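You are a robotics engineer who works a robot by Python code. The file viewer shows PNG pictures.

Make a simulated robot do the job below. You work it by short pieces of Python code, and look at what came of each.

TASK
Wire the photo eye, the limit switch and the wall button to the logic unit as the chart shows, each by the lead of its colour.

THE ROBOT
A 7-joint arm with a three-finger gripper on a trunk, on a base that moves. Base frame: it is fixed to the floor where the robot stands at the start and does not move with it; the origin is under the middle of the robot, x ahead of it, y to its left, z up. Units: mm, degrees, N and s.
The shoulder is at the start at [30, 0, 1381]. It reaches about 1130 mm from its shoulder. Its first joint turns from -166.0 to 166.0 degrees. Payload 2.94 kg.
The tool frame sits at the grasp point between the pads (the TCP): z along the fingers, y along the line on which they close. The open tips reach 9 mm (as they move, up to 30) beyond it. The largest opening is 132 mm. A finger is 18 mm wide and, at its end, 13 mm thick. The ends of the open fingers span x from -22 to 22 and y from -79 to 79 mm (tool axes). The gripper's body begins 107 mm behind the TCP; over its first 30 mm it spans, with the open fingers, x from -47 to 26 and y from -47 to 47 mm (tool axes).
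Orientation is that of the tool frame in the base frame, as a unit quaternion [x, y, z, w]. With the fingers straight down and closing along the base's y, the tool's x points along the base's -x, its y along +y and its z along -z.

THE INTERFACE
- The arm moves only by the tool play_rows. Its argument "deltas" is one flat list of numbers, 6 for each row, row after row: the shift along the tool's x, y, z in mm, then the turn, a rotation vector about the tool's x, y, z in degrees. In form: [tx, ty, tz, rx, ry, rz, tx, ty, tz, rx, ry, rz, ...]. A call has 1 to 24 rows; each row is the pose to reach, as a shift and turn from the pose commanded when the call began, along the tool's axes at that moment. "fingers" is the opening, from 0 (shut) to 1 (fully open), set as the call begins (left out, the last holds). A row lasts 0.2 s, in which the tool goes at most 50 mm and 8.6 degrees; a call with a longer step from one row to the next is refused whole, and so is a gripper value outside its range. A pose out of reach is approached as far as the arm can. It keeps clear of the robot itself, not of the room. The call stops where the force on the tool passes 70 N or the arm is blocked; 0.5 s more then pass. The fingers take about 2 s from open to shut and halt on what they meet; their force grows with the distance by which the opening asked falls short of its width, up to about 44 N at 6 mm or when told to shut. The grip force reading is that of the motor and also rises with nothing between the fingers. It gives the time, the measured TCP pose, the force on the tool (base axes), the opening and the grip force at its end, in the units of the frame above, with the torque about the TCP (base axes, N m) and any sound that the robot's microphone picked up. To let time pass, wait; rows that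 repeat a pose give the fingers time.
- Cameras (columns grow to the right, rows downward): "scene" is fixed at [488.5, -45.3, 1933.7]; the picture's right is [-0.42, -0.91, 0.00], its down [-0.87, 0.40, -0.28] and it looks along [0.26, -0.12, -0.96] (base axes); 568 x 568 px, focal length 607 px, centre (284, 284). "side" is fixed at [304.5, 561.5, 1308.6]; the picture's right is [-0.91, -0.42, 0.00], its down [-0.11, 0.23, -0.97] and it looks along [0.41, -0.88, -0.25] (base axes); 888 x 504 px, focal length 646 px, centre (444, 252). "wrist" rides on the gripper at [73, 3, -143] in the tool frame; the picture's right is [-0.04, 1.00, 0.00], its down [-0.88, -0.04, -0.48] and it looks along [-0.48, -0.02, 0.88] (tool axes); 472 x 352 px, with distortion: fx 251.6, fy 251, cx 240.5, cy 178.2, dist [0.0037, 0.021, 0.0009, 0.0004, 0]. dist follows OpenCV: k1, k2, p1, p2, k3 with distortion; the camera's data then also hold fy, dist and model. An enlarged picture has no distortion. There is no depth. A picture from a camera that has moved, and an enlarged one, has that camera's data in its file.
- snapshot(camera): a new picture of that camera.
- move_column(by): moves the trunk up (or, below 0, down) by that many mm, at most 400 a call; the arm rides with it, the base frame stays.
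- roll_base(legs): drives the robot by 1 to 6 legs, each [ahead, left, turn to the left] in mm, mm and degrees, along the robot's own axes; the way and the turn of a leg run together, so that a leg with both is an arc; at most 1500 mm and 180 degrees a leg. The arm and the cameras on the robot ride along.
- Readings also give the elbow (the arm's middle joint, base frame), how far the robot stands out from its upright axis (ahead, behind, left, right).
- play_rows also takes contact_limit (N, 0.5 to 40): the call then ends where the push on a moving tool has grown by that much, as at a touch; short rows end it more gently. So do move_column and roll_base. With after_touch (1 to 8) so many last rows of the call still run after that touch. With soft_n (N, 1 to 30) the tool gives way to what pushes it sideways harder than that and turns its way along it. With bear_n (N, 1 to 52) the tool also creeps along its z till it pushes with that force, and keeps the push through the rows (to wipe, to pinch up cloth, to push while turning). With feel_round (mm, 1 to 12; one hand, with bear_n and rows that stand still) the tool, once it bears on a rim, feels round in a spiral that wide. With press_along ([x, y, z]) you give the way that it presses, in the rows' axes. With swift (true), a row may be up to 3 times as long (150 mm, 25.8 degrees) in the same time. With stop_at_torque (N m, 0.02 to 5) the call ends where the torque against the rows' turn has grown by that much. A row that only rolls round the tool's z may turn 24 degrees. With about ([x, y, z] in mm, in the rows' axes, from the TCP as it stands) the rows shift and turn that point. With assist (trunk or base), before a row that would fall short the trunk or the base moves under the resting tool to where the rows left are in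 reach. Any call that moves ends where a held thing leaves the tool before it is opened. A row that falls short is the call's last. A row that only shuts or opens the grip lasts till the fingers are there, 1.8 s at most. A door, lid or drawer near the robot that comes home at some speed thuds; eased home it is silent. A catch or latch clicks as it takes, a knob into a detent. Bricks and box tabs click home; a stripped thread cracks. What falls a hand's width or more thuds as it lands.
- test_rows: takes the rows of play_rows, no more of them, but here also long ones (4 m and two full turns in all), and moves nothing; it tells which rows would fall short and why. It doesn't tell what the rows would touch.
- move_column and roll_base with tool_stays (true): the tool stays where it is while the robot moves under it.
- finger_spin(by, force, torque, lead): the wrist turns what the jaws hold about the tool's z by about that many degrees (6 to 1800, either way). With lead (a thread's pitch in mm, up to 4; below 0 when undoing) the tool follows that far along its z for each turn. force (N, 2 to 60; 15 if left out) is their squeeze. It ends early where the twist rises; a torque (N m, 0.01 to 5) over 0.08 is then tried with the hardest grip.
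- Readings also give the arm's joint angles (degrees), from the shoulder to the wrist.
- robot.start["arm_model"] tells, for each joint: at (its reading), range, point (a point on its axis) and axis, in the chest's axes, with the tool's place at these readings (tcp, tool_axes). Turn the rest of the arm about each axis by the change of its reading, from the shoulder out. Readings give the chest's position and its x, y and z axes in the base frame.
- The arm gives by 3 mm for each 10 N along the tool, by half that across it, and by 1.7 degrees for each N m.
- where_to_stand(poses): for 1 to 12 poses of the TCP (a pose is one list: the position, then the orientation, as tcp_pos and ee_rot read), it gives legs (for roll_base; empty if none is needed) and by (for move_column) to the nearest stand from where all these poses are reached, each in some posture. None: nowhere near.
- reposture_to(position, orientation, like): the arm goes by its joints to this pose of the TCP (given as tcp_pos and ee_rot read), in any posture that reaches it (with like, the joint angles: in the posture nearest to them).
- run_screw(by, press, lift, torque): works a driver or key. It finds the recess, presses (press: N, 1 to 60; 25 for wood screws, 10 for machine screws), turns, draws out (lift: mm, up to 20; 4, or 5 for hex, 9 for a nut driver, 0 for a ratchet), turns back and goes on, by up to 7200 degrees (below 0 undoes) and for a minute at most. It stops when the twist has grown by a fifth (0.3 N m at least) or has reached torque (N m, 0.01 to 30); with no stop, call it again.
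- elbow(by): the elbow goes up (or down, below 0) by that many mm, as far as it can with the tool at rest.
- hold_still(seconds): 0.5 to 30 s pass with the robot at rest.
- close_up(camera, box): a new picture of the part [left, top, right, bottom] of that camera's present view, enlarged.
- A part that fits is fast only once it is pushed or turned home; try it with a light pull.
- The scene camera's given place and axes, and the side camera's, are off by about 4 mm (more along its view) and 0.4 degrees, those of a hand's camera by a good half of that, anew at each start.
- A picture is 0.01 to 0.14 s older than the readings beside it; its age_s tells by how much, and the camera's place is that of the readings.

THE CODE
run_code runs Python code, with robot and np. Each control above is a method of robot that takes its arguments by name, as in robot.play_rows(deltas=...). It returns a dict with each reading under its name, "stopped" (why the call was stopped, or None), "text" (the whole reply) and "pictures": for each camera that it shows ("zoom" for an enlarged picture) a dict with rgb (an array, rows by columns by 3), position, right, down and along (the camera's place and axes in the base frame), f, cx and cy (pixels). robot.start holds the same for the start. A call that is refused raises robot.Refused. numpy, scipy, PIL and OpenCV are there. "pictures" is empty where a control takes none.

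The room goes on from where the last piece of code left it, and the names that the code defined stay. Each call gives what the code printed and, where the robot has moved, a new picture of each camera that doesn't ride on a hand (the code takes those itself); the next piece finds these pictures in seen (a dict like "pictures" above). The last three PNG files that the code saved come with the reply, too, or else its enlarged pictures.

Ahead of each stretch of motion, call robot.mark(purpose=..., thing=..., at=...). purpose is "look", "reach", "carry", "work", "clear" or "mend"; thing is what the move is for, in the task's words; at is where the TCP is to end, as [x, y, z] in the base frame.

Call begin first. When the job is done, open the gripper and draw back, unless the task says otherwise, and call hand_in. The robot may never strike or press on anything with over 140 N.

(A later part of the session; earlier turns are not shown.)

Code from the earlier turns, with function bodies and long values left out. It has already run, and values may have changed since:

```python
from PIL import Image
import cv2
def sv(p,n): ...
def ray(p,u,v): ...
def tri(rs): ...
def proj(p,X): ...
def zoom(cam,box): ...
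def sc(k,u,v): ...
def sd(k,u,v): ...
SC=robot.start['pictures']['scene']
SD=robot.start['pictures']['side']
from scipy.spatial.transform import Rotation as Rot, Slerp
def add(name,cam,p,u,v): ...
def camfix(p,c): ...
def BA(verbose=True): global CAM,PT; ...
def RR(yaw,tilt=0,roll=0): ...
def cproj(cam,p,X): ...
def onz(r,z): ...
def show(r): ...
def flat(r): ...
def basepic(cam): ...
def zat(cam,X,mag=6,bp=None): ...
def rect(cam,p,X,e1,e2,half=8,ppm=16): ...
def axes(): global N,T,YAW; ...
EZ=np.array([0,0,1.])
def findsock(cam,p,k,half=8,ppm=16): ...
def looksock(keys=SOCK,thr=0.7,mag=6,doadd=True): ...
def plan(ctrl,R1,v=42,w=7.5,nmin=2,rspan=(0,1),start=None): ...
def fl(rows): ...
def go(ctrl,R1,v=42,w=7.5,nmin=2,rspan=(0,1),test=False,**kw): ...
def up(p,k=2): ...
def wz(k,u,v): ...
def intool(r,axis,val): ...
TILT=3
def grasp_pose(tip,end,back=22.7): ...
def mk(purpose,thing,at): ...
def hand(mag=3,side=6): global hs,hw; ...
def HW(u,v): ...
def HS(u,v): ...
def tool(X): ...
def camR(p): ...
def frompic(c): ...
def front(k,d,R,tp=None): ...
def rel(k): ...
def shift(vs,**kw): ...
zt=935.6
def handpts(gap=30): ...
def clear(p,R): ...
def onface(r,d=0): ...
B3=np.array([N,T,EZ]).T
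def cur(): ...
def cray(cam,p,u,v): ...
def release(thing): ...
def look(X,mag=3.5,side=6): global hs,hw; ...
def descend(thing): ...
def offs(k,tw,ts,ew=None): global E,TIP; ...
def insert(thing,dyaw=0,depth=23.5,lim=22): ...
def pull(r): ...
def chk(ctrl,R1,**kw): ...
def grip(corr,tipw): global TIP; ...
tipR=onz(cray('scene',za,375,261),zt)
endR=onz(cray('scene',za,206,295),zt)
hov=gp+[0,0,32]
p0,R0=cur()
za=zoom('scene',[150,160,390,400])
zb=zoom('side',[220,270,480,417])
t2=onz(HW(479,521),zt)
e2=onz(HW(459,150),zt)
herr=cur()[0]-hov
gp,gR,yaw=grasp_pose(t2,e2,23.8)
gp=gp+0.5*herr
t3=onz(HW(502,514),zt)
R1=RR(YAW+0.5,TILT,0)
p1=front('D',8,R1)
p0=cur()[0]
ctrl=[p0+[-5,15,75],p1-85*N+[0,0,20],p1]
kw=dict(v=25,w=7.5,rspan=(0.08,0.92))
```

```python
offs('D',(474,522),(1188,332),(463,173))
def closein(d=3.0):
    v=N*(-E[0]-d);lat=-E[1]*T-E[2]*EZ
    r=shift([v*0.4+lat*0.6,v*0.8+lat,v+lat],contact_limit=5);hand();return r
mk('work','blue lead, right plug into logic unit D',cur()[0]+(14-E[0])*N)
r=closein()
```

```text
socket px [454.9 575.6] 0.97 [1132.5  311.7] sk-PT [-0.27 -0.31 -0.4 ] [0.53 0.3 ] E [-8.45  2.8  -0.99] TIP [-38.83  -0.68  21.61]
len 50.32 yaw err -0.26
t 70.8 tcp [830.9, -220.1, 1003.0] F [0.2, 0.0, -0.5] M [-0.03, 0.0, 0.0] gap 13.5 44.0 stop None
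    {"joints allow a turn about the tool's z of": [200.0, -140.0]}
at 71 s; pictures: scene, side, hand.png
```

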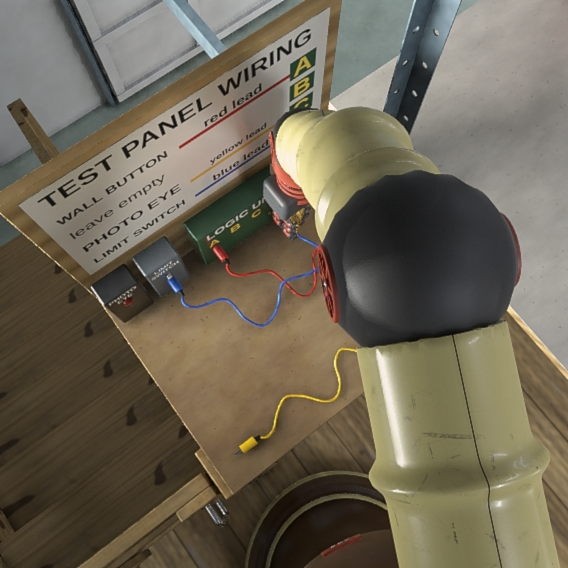

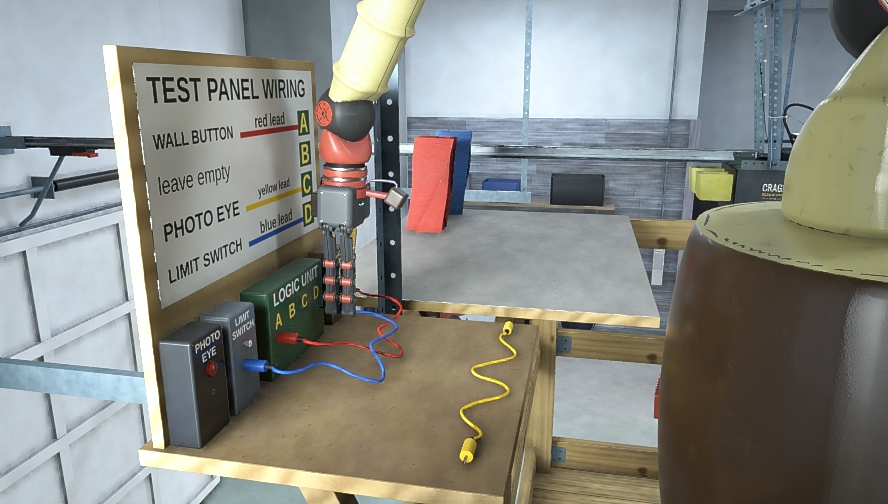

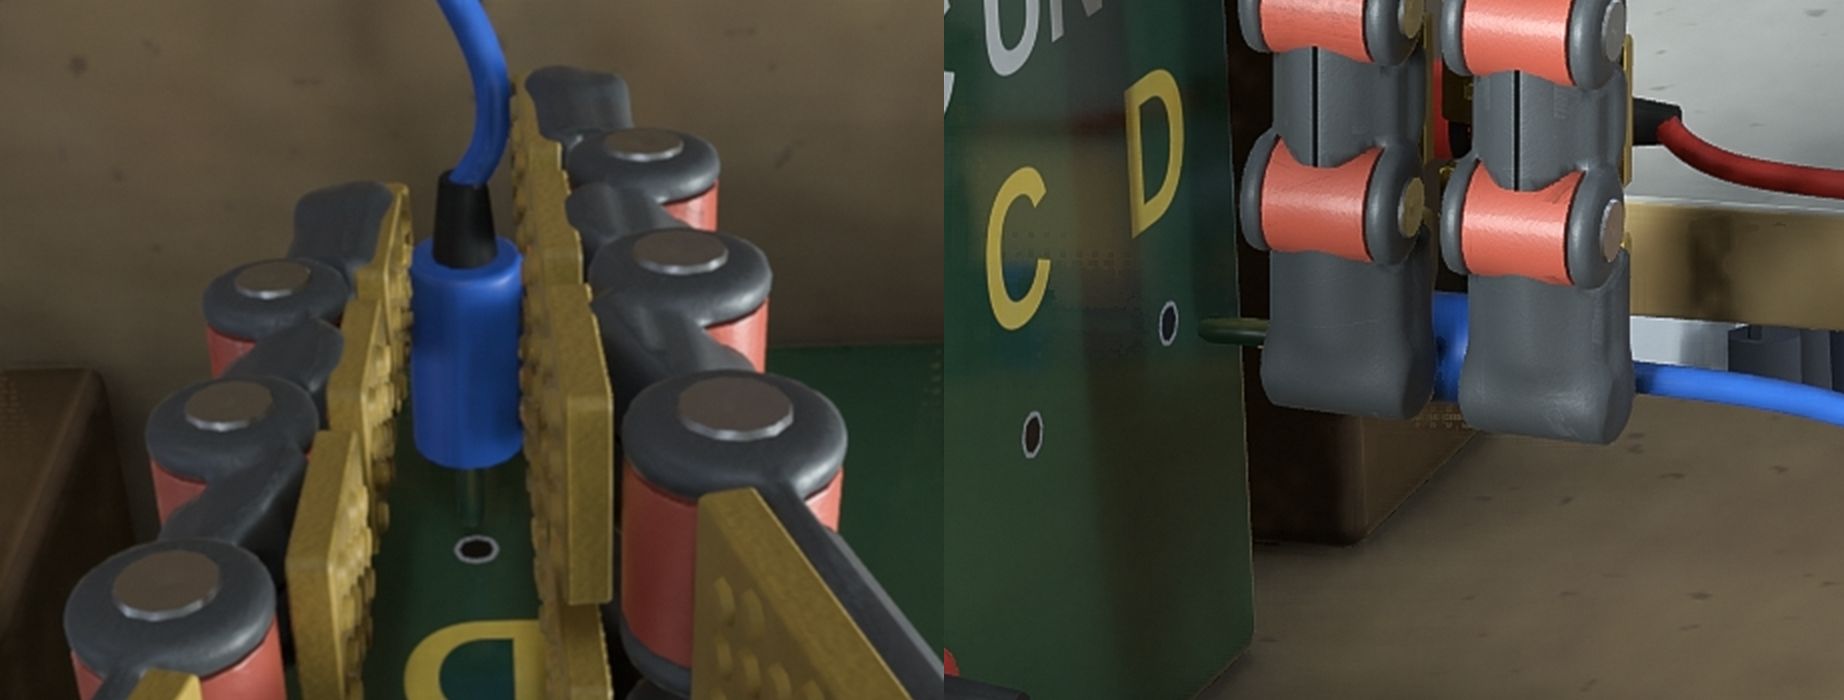

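```python
def pull(r):
    f=-np.array(r['ft_force'])@N;d=0.52*f+3.3
    return shift([(-N*d-EZ*2.0)*k for k in (.35,.7,1,1,1)])
offs('D',(474,528),(1198,328),(463,179))
assert abs(E[1])<1.5 and abs(E[2])<1.5
r=insert('blue lead, right plug into logic unit D');print(rel('D'))
if r.get('heard')=='snap': r=pull(r);print(rel('D'))
hand()
zb=zat('side',(PT['yR_tip']+PT['yR_end'])/2);im=zb['rgb'].copy()
for n in ('yR_tip','yR_end'): cv2.circle(im,tuple(int(x) for x in cproj('side',zb,PT[n])),3,(0,255,0),1)
Image.fromarray(im).save('a.png')
```

```text
socket px [476.9 549.2] 0.96 [1168.5  323.7] sk-PT [ 0.3  -0.26 -0.06] [0.11 0.36] E [-3.65 -0.3  -0.27] TIP [-38.37  -0.77  22.12]
len 49.7 yaw err -0.4
t 73.2 tcp [848.7, -215.1, 1003.0] F [-16.4, -4.3, 2.9] M [-0.11, 0.24, -0.01] gap 13.5 44.2 stop None
    {"joints allow a turn about the tool's z of": [190.0, -140.0], 'heard': 'snap'}
[14.14  0.4  -1.12]
t 74.3 tcp [847.1, -215.6, 1002.5] F [3.5, -0.8, -0.4] M [-0.03, -0.05, -0.04] gap 13.5 44.2 stop None
    {'mean force': [2.16, -1.4, 0.71], "joints allow a turn about the tool's z of": [200.0, -140.0]}
[14.13  0.32 -0.4 ]
at 74 s; pictures: scene, side, hand.png, a.png
```

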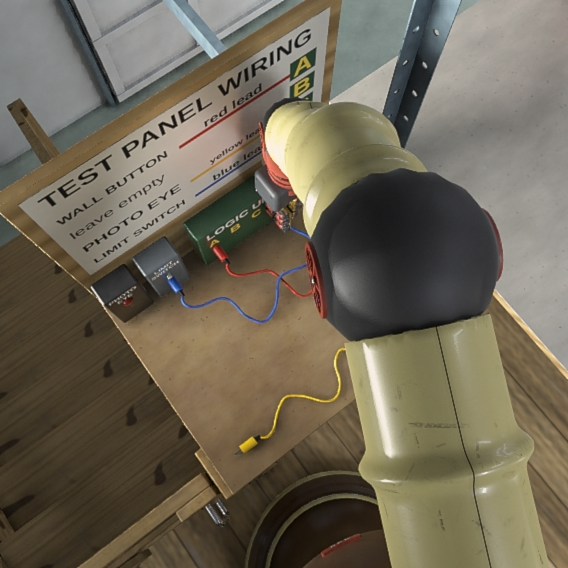

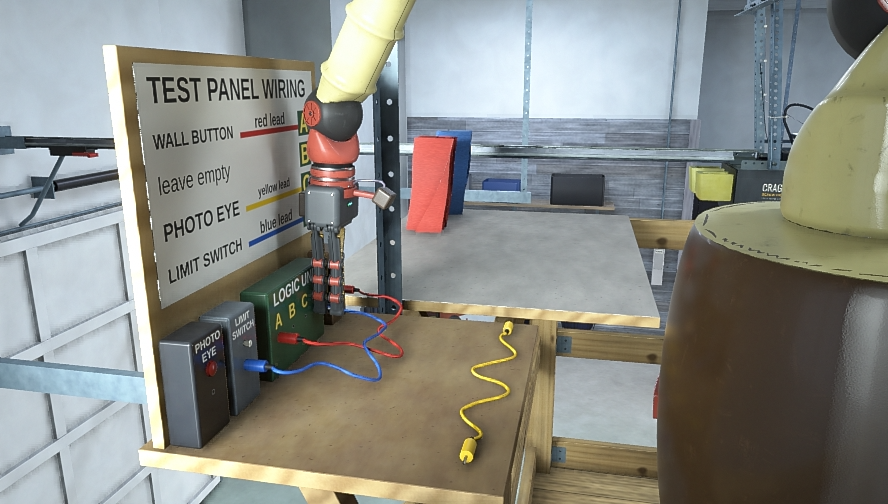

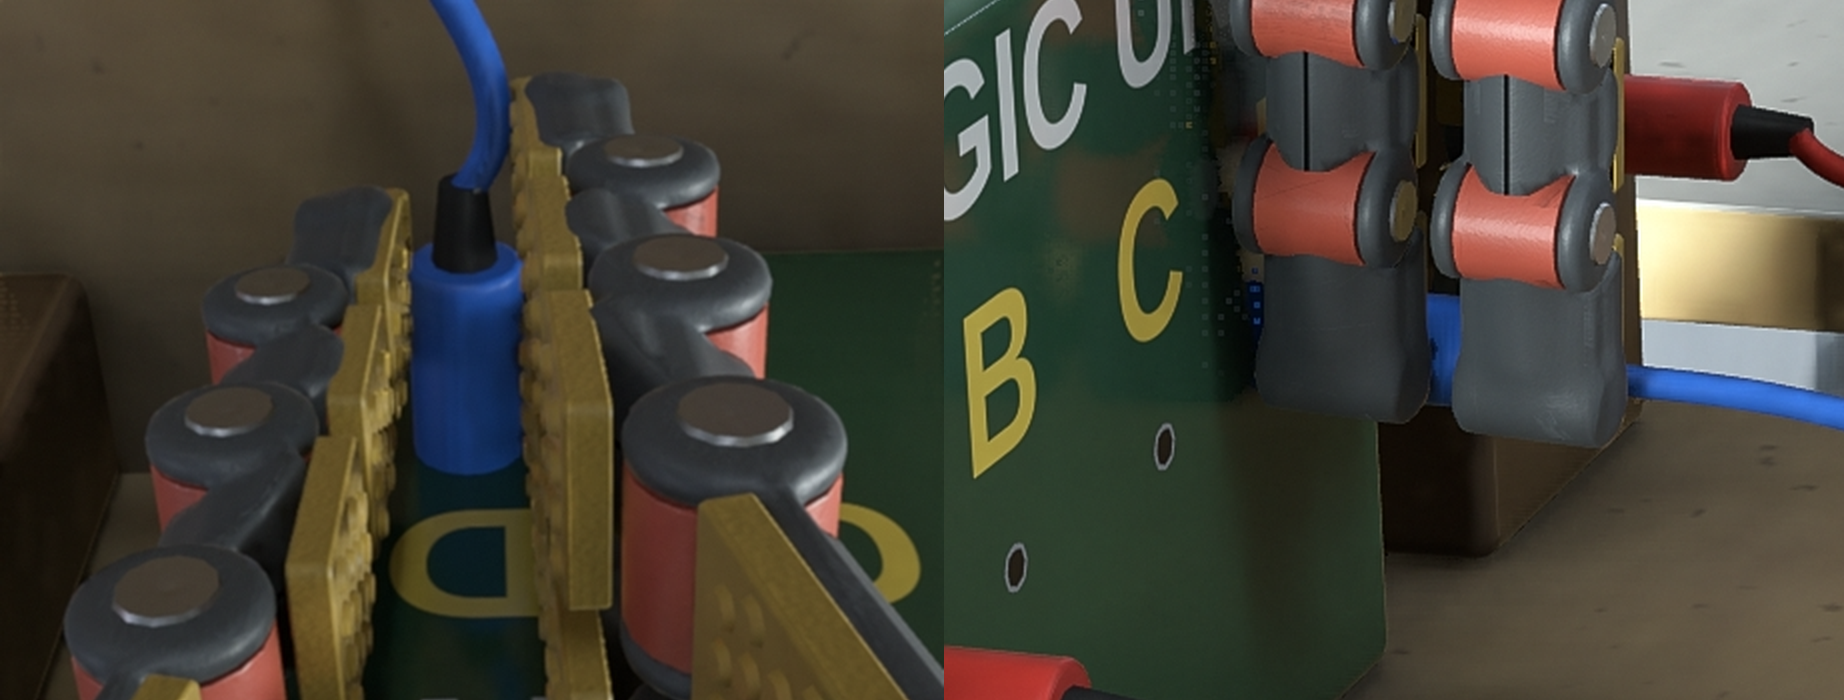

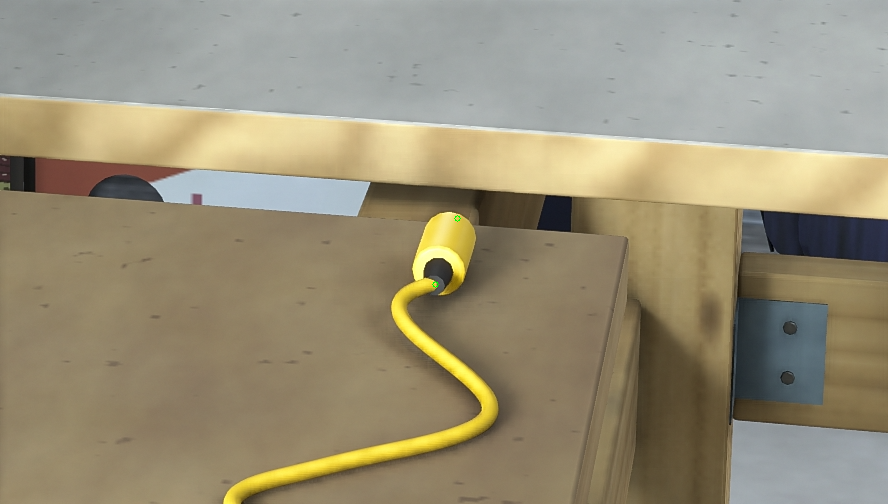

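```python
o,d1=cray('scene',SC,330,102);_,d2=cray('scene',SC,568,370);nn=np.cross(d1,d2)
for uv in [(450,303),(655,318)]:
    o2,d=cray('side',SD,*uv);X=o2+d*((o-o2)@nn)/(d@nn);print('shelf edge',X.round());assert X[1]<-420 and X[2]<1030
gp,gR,yaw=grasp_pose(PT['yR_tip'],PT['yR_end'],23.8);hov=gp+[0,0,32];p0,R0=cur();print(yaw)
ctrl=[p0-30*N+R0.apply([0,0,-85]),hov+[10,20,80],hov];kw=dict(v=38,w=8,rspan=(0.1,0.94))
chk(ctrl,gR,**kw)
release('blue lead, plug in logic unit D')
mk('reach','yellow lead, right plug',gp)
go(ctrl,gR,**kw)
look((PT['yR_tip']+PT['yR_end'])/2)
za=zoom('scene',[150,160,390,400]);zb=zoom('side',[220,270,480,417])
sv(za,'a.png');Image.fromarray(up(zb)).save('b.png')
```

```text
shelf edge [ 762. -460.  927.]
shelf edge [ 413. -538.  926.]
-77.67730676111763
clear [92.1 27.6] 15
t 75.8 tcp [847.5, -214.6, 1003.3] F [0.4, -0.8, -0.1] M [0.01, 0.0, 0.04] gap 29.4 0.0 stop None
    {'mean force': [1.67, -0.16, -0.4], "joints allow a turn about the tool's z of": [200.0, -140.0]}
t 79.2 tcp [613.2, -355.8, 987.0] F [-1.0, -0.2, -0.2] M [0.05, 0.02, 0.0] gap 29.4 0.0 stop None
    {"joints allow a turn about the tool's z of": [120.0, -220.0]}
   rows 15 err [-1.09 -4.01 -1.21] [ 0.25  0.41 -0.25] q [32.1, 29.6, 34.3, 97.5, -6.7, 16.7, 51.6]
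at 79 s; pictures: scene, side, hand.png, a.png, b.png
```

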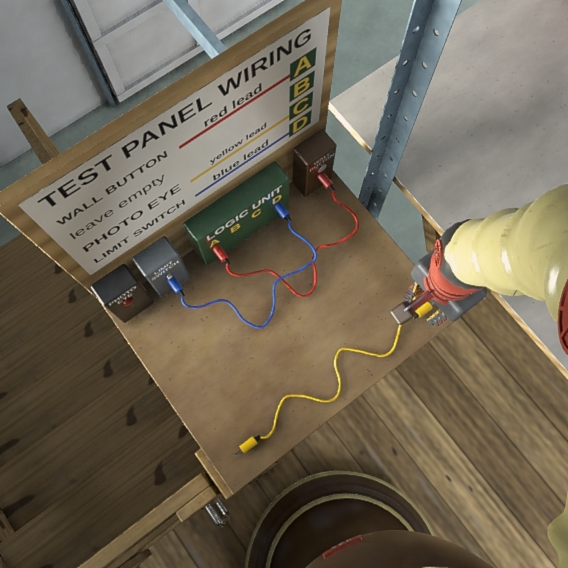

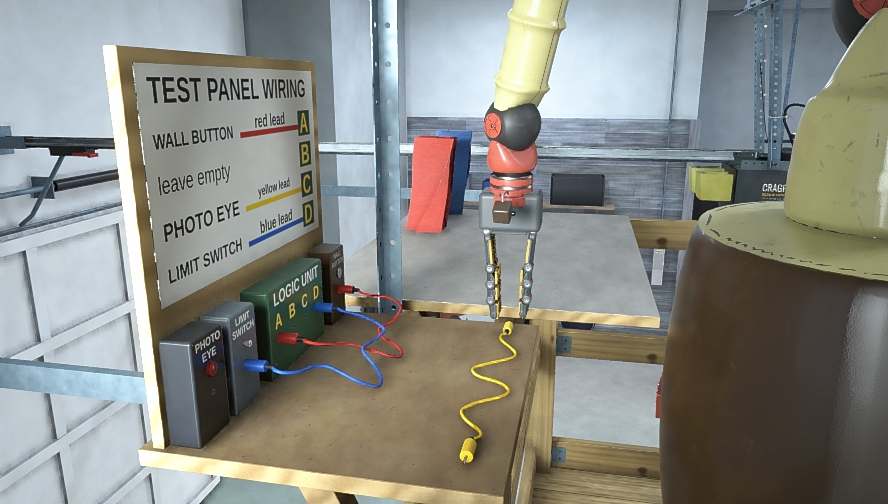

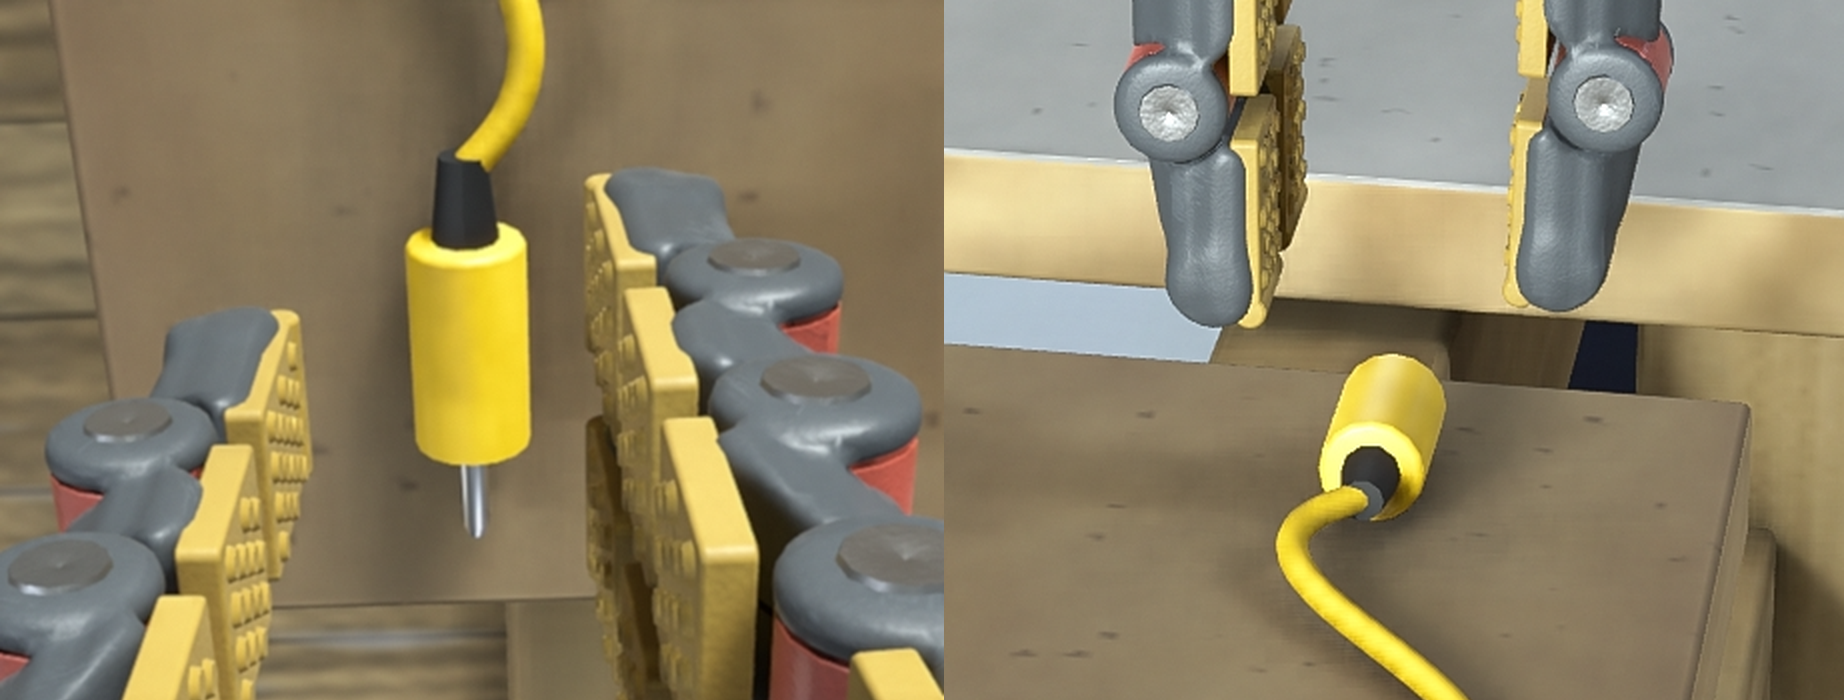

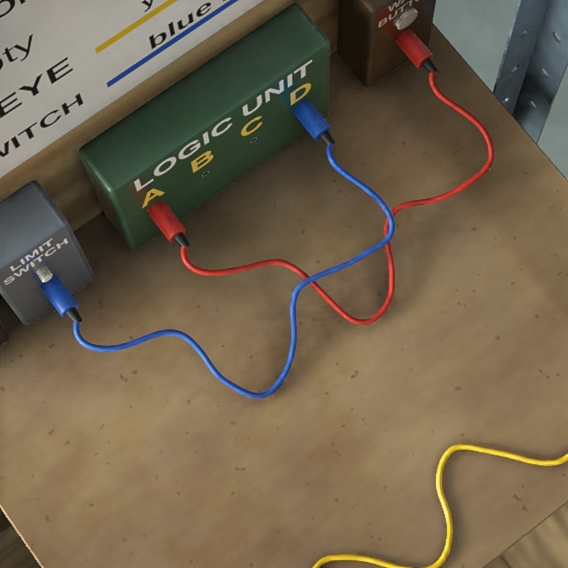

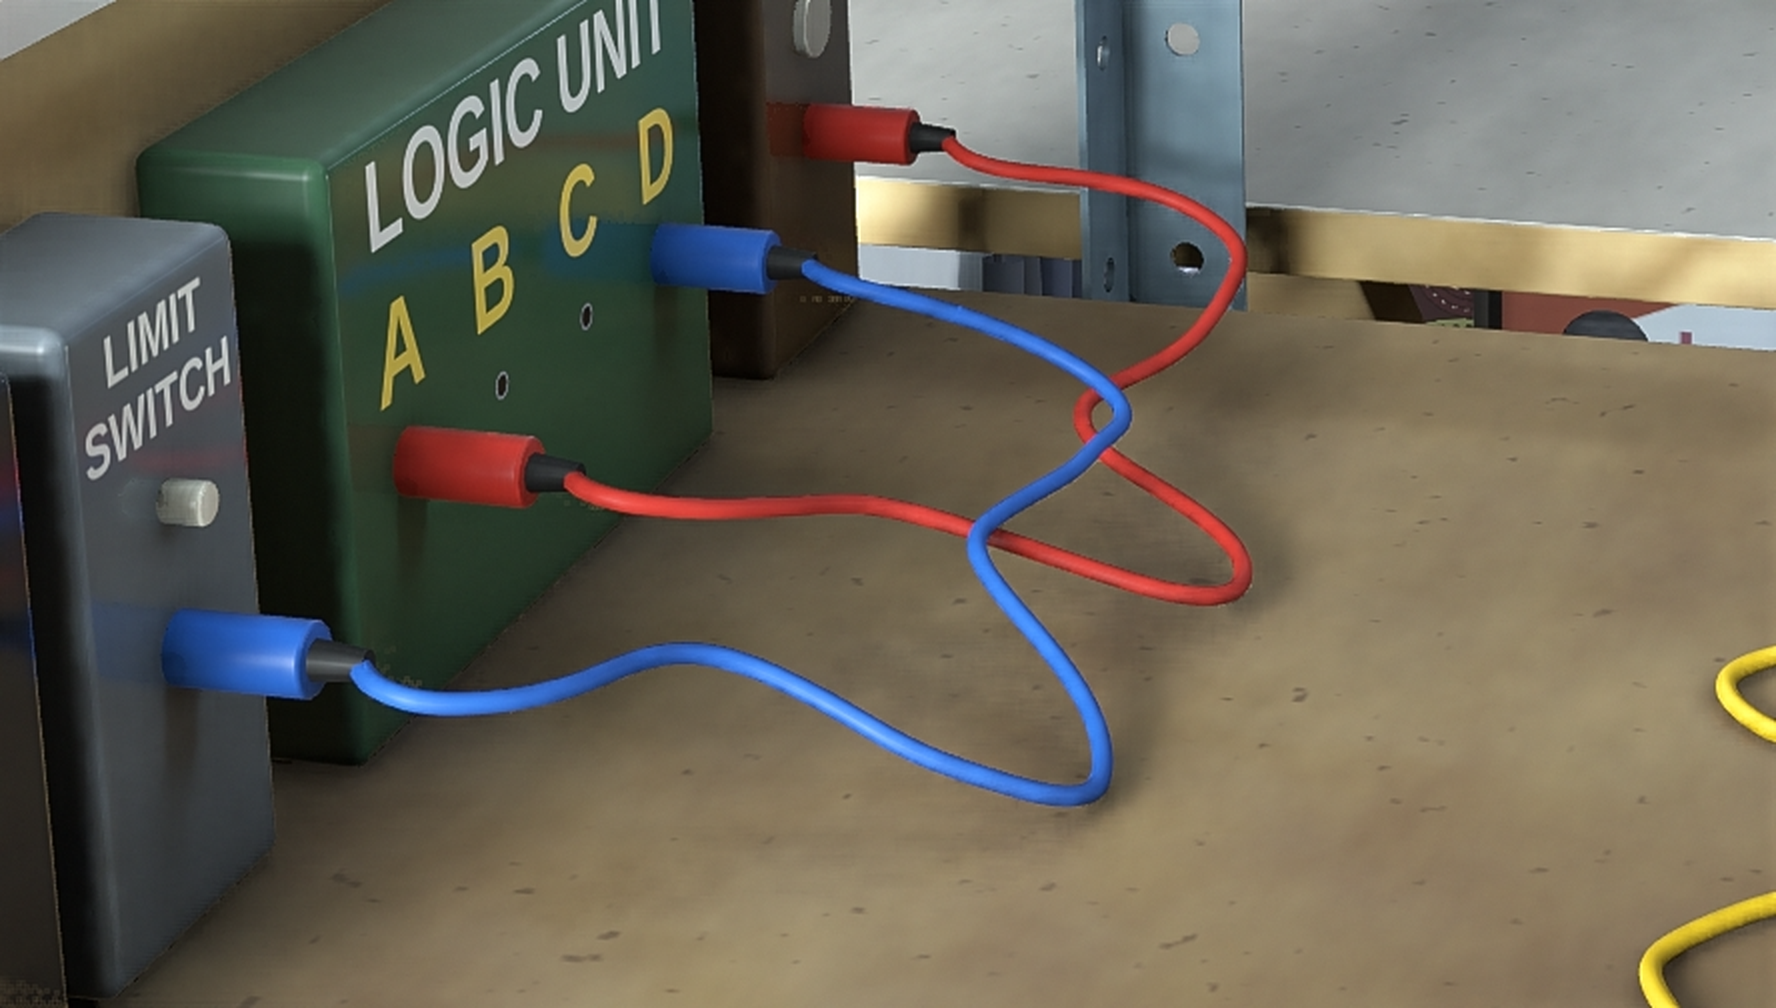

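```python
t2=onz(HW(477,538),zt);e2=onz(HW(461,157),zt);print(t2-PT['yR_tip'],e2-PT['yR_end'])
print('bulbs',intool(HS(1251,316),0,21.5),intool(HS(1516,294),0,8.5))
for a_,b_ in [((391,232),(1127,410)),((297,290),(977,540))]:
    X,e=tri([cray('scene',za,*a_),cray('side',zb,b_[0]/2,b_[1]/2)]);print(X.round(),((X-PT['C'])@B3).round(),np.round(e[0],1))
herr=cur()[0]-hov
gp,gR,yaw=grasp_pose(t2,e2,23.8);gp[2]-=1.0;gp=gp+0.4*herr;print(gp,yaw)
r=descend('yellow lead, right plug')
```

```text
[-0.01677035 -0.51967731  0.00041585] [-0.35271684 -0.18279712 -0.05578055]
bulbs [21.5        16.79197275 24.52804512] [  8.5        -16.0730042   24.40671862]
[ 769. -234.  954.] [-106.  -43.  -29.] 0.9
[ 758. -155.  956.] [-100.   37.  -27.] 0.1
[ 613.61333894 -354.24435679  955.08735638] -77.38368188399322
t 81.2 tcp [613.3, -353.1, 956.1] F [1.3, -0.1, -0.1] M [0.0, 0.0, -0.01] gap 29.4 0.0 stop None
    {"joints allow a turn about the tool's z of": [120.0, -230.0]}
   rows 7 err [-0.31  0.56  0.59] [ 0.12 -0.28 -0.08] q [31.6, 32.6, 36.1, 95.3, -10.0, 13.8, 55.3]
at 81 s; pictures: scene, side, hand.png
```

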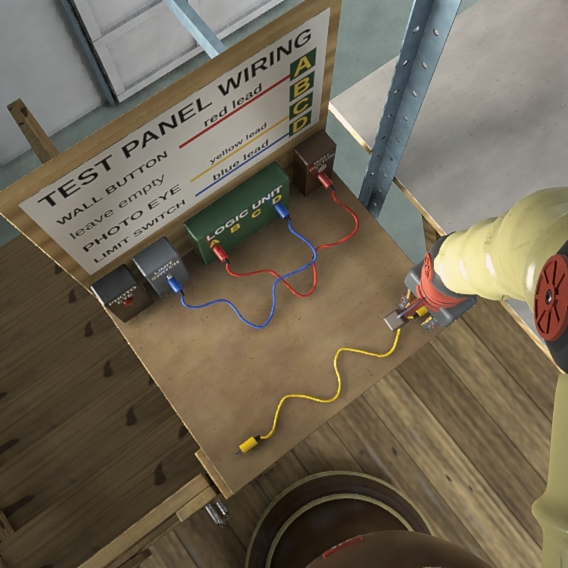

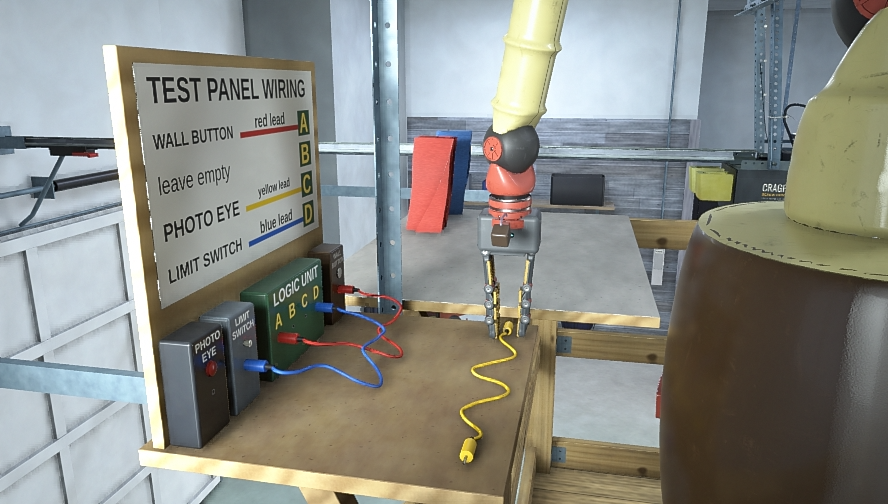

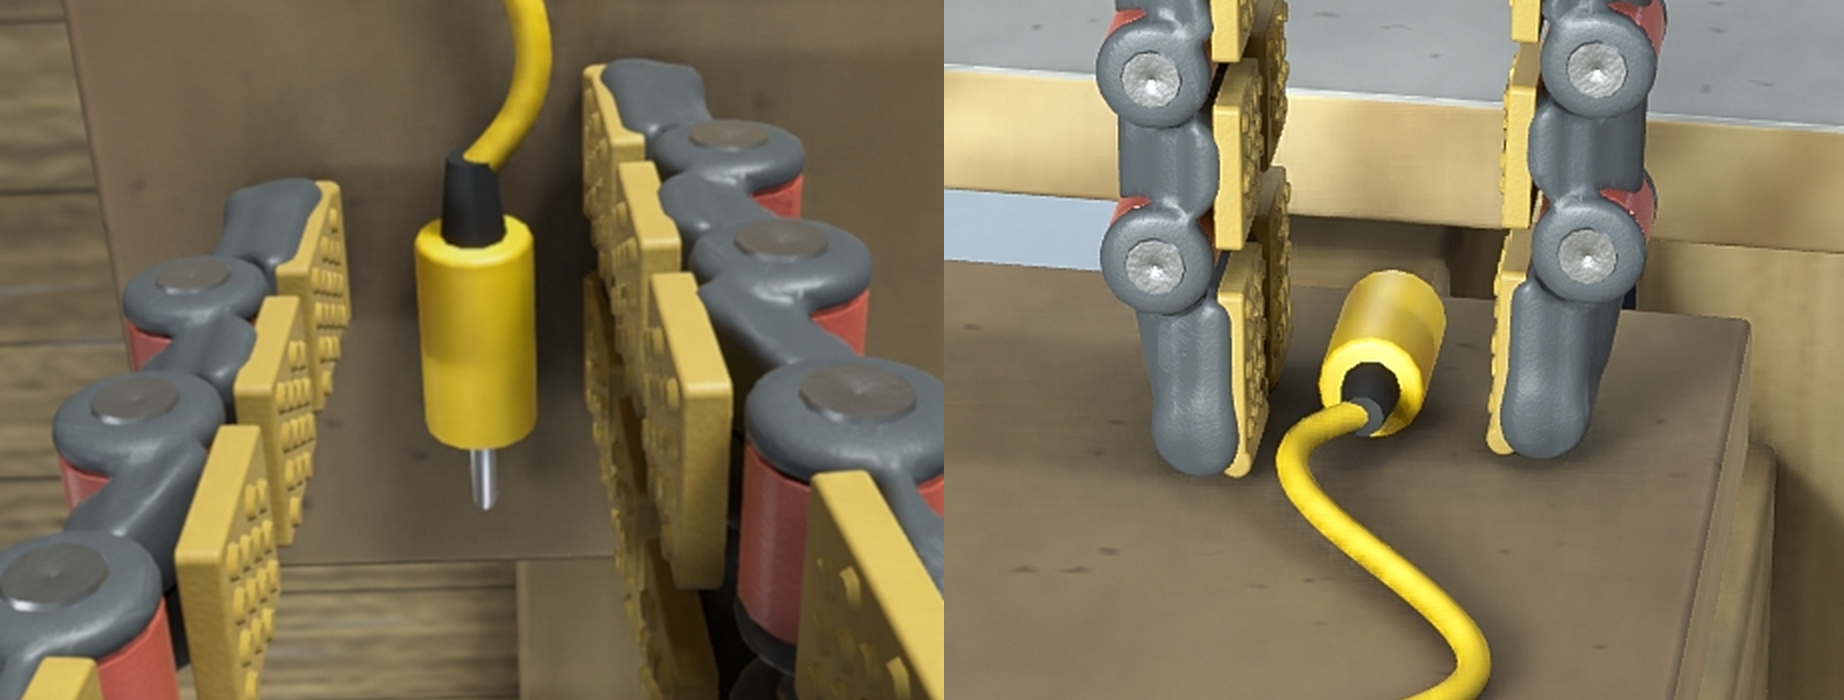

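```python
t3=onz(HW(486,510),zt);print(tool(t3),'bulbs',intool(HS(1238,465),0,21.5))
grip([0,0,0],t3)
R1=RR(YAW+0.5,TILT,0);p1=front('C',7,R1)-0.8*T;p0,R0=cur()
ctrl=[p0+[15,5,75],np.array([765,-300,1045.]),p1-35*N+[0,0,18],p1];kw=dict(v=27,w=7.5,rspan=(0.08,0.9))
rows=plan(ctrl,R1,**kw)
for x in rows:
    p=p0+R0.apply(x[:3]);R=R0*Rot.from_rotvec(np.radians(x[3:]));e=p+R.apply([13,0,20])
    print(((p+R.apply([0,0,25])-PT['C'])@B3).round(),round(np.linalg.norm(e-PT['yL_end'])))
chk(ctrl,R1,**kw)
mk('carry','yellow lead, right plug to logic unit C',p1)
go(ctrl,R1,**kw);hand()
```

```text
[-36.05295325   0.96235132  22.1748799 ] bulbs [21.5        16.86815263 23.93324298]
t 82.3 tcp [612.6, -353.8, 954.5] F [0.5, 0.8, 0.1] M [0.03, -0.05, -0.01] gap 13.7 43.6 stop None
    {'mean force': [-0.21, -0.04, 0.29], "joints allow a turn about the tool's z of": [120.0, -230.0]}
TIP [-35.78215746   1.55907727  21.23982477]
[-282. -127.  -45.] 318
[-274. -126.  -30.] 318
[-255. -122.  -12.] 317
[-234. -116.    0.] 315
[-214. -109.    8.] 314
[-195. -102.   13.] 312
[-177.  -93.   16.] 311
[-160.  -84.   18.] 309
[-143.  -73.   19.] 307
[-127.  -62.   18.] 306
[-111.  -51.   17.] 304
[-96. -38.  14.] 303
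[-81. -25.  11.] 302
[-64. -10.   5.] 302
[-50.  -2.  -2.] 305
[-43.  -0.  -6.] 309
clear [106.   40.4] 16
t 86.7 tcp [821.1, -178.0, 1004.7] F [0.0, -0.5, -0.3] M [-0.01, -0.01, -0.02] gap 13.7 44.3 stop None
    {"joints allow a turn about the tool's z of": [190.0, -140.0]}
   rows 16 err [0.19 0.85 2.29] [-0.13 -0.47  0.21] q [9.8, 40.7, 26.0, 80.5, 3.0, 29.3, -25.2]
at 87 s; pictures: scene, side, hand.png
```

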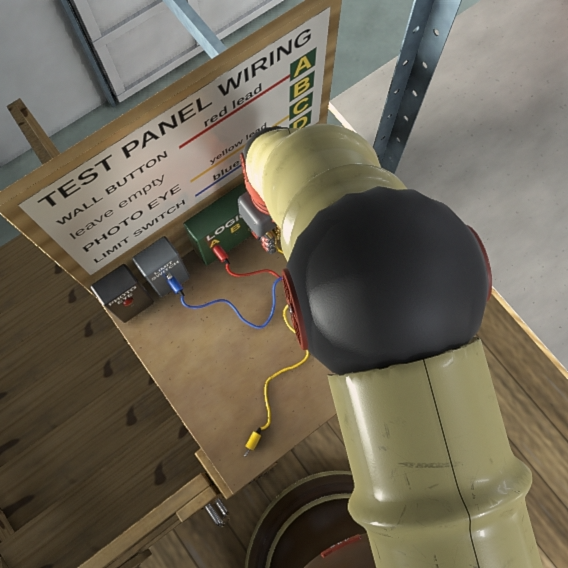

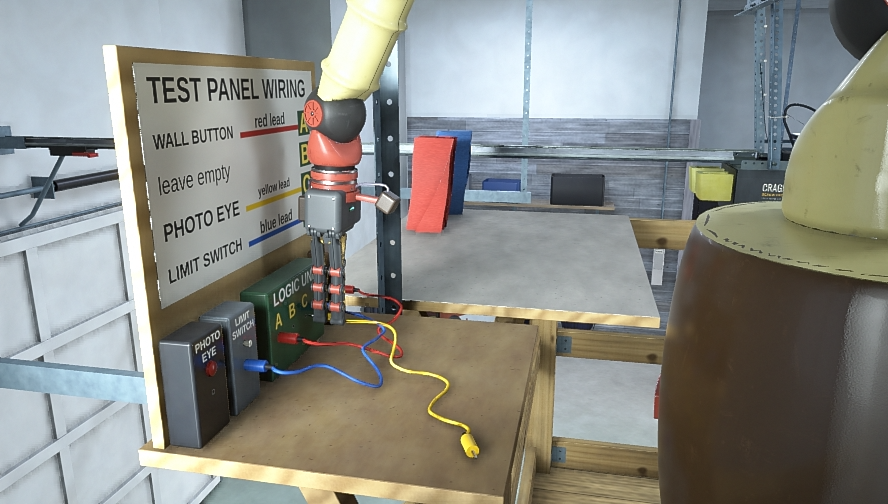

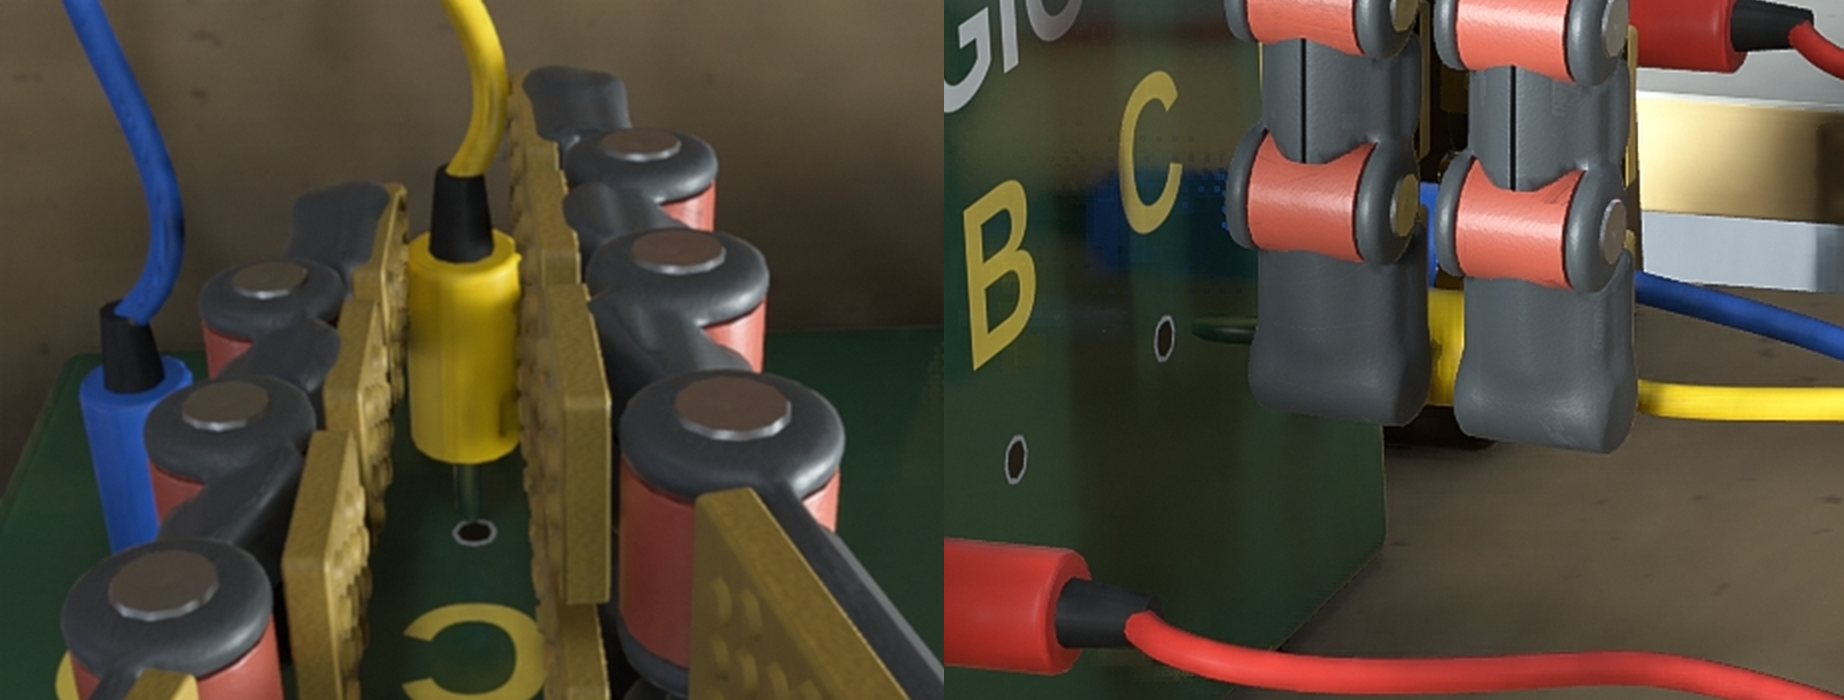

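```python
offs('C',(468,521),(1192,326),(459,171))
assert abs(E[1])<2 and abs(E[2])<2 and E[0]<-2.5
r=insert('yellow lead, right plug into logic unit C');print(rel('C'))
if r.get('heard')=='snap': r=pull(r);print(rel('C'))
hand()
za=zoom('scene',[206,393,301,488]);zb=zoom('side',[396,403,544,487])
Image.fromarray(np.hstack([up(za)[268:868,268:868],up(zb)[204:804,588:1188]])).save('a.png')
```

```text
socket px [474.6 532.4] 0.93 [1164.6  338.9] sk-PT [-0.69  0.36 -0.04] [0.43 0.37] E [-3.29 -0.77  1.68] TIP [-38.31  -1.08  22.34]
len 50.7 yaw err -0.88
t 89.2 tcp [840.1, -174.8, 1003.0] F [-16.8, -2.9, 5.0] M [-0.06, 0.22, 0.06] gap 13.7 44.4 stop None
    {"joints allow a turn about the tool's z of": [190.0, -140.0], 'heard': 'snap'}
[14.71 -0.76 -0.44]
t 90.3 tcp [839.8, -174.8, 1002.6] F [3.3, 1.6, 0.9] M [0.02, -0.05, 0.04] gap 13.7 44.2 stop None
    {'mean force': [1.41, 0.61, 1.77], "joints allow a turn about the tool's z of": [190.0, -140.0]}
[15.71 -0.67 -0.12]
at 90 s; pictures: scene, side, hand.png, a.png
```

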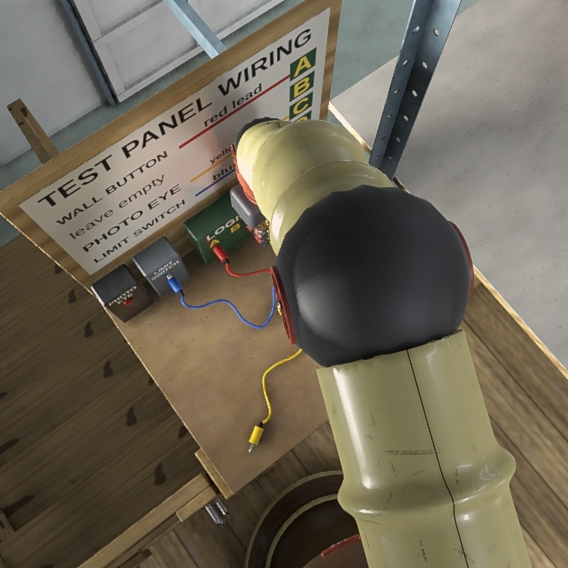

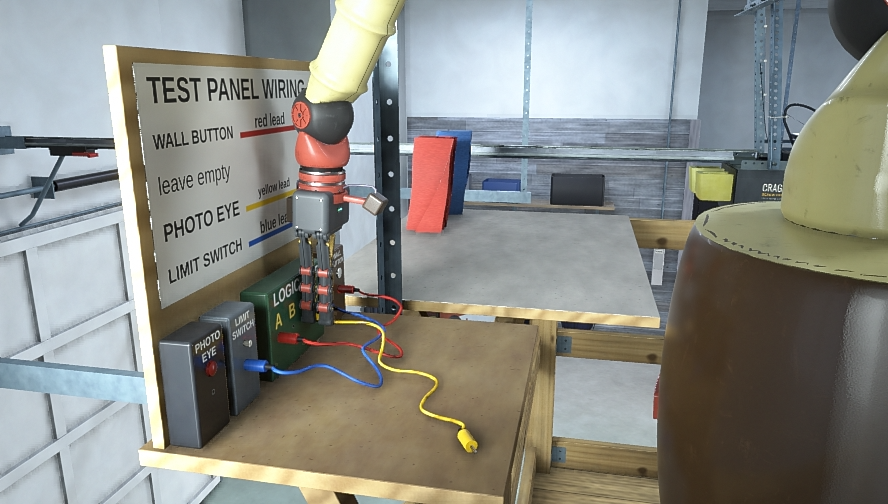

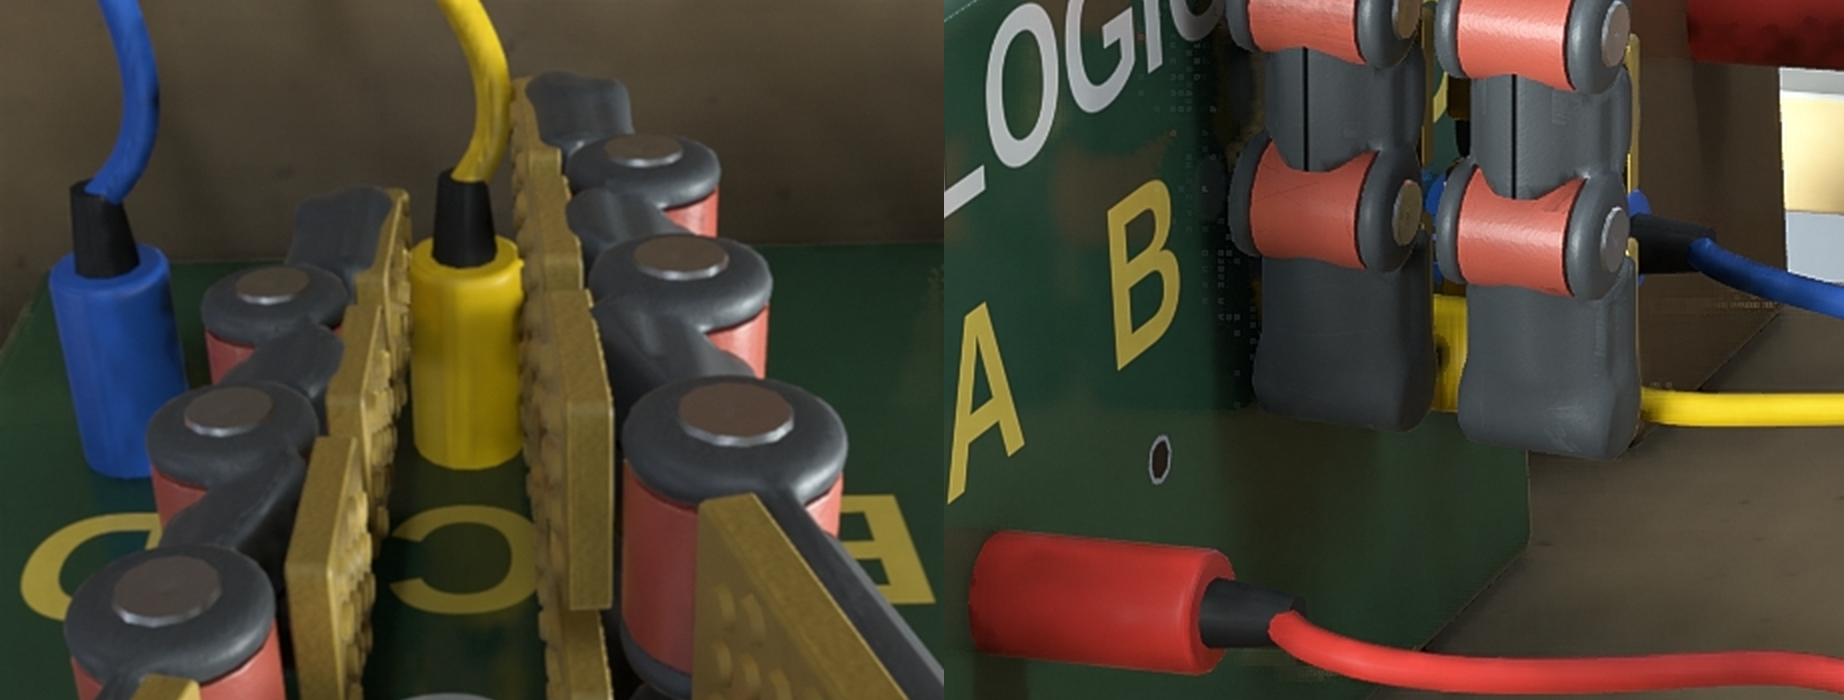

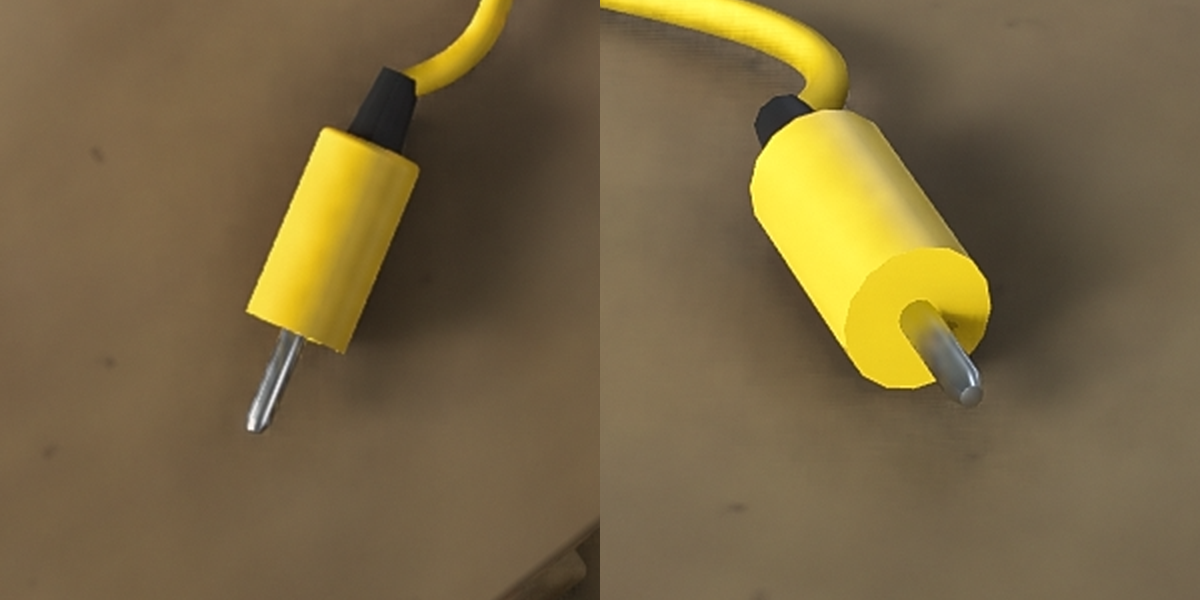

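```python
tipR=onz(cray('scene',za,(254+268)/2,(432+268)/2),zt);endR=onz(cray('scene',za,(400+268)/2,(74+268)/2),zt);print(tipR,endR,np.linalg.norm(tipR-endR))
print(tri([cray('scene',za,(254+268)/2,(432+268)/2),cray('side',zb,(971-600+588)/2,(396+204)/2)]))
TILT=0
gp,gR,yaw=grasp_pose(tipR,endR,25.0);hov=gp+[0,0,32];p0,R0=cur();print(yaw)
ctrl=[p0-30*N+R0.apply([0,0,-85]),hov+[20,-15,80],hov];kw=dict(v=38,w=8,rspan=(0.1,0.94))
chk(ctrl,gR,**kw)
t=robot.test_rows(deltas=fl(plan(ctrl,gR,**kw)))['text'];print(t);assert 'every row' in t
mk('clear','yellow lead, plug in logic unit C',p0);show(robot.play_rows(deltas=[0]*6,fingers=0.2))
mk('reach','yellow lead, left plug',gp)
go(ctrl,gR,**kw)
look((tipR+endR)/2)
```

```text
[528.66137223  -6.2033995  935.6       ] [562.64681754 -42.30168167 935.6       ] 49.579193904332264
(array([528.86845955,  -6.13435778, 935.77658208]), [0.22683713959789298, 0.2268371395980738])
133.27320856403188
clear [145.3  27.3] 19
every row is in reach
t 91.6 tcp [838.1, -173.7, 1002.1] F [-0.3, 0.0, 0.5] M [0.04, 0.03, 0.02] gap 26.1 0.0 stop None
    {'mean force': [1.51, 0.55, -0.04], "joints allow a turn about the tool's z of": [190.0, -140.0]}
t 96.4 tcp [552.9, -33.3, 987.2] F [0.0, 0.9, -0.4] M [0.0, -0.02, 0.01] gap 26.1 0.1 stop None
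    {"joints allow a turn about the tool's z of": [290.0, -210.0]}
   rows 19 err [-2.17  0.22 -2.  ] [-0.23  0.46  0.25] q [-6.5, 17.4, 44.5, 112.1, -4.3, 5.7, -122.4]
at 96 s; pictures: scene, side, hand.png
```

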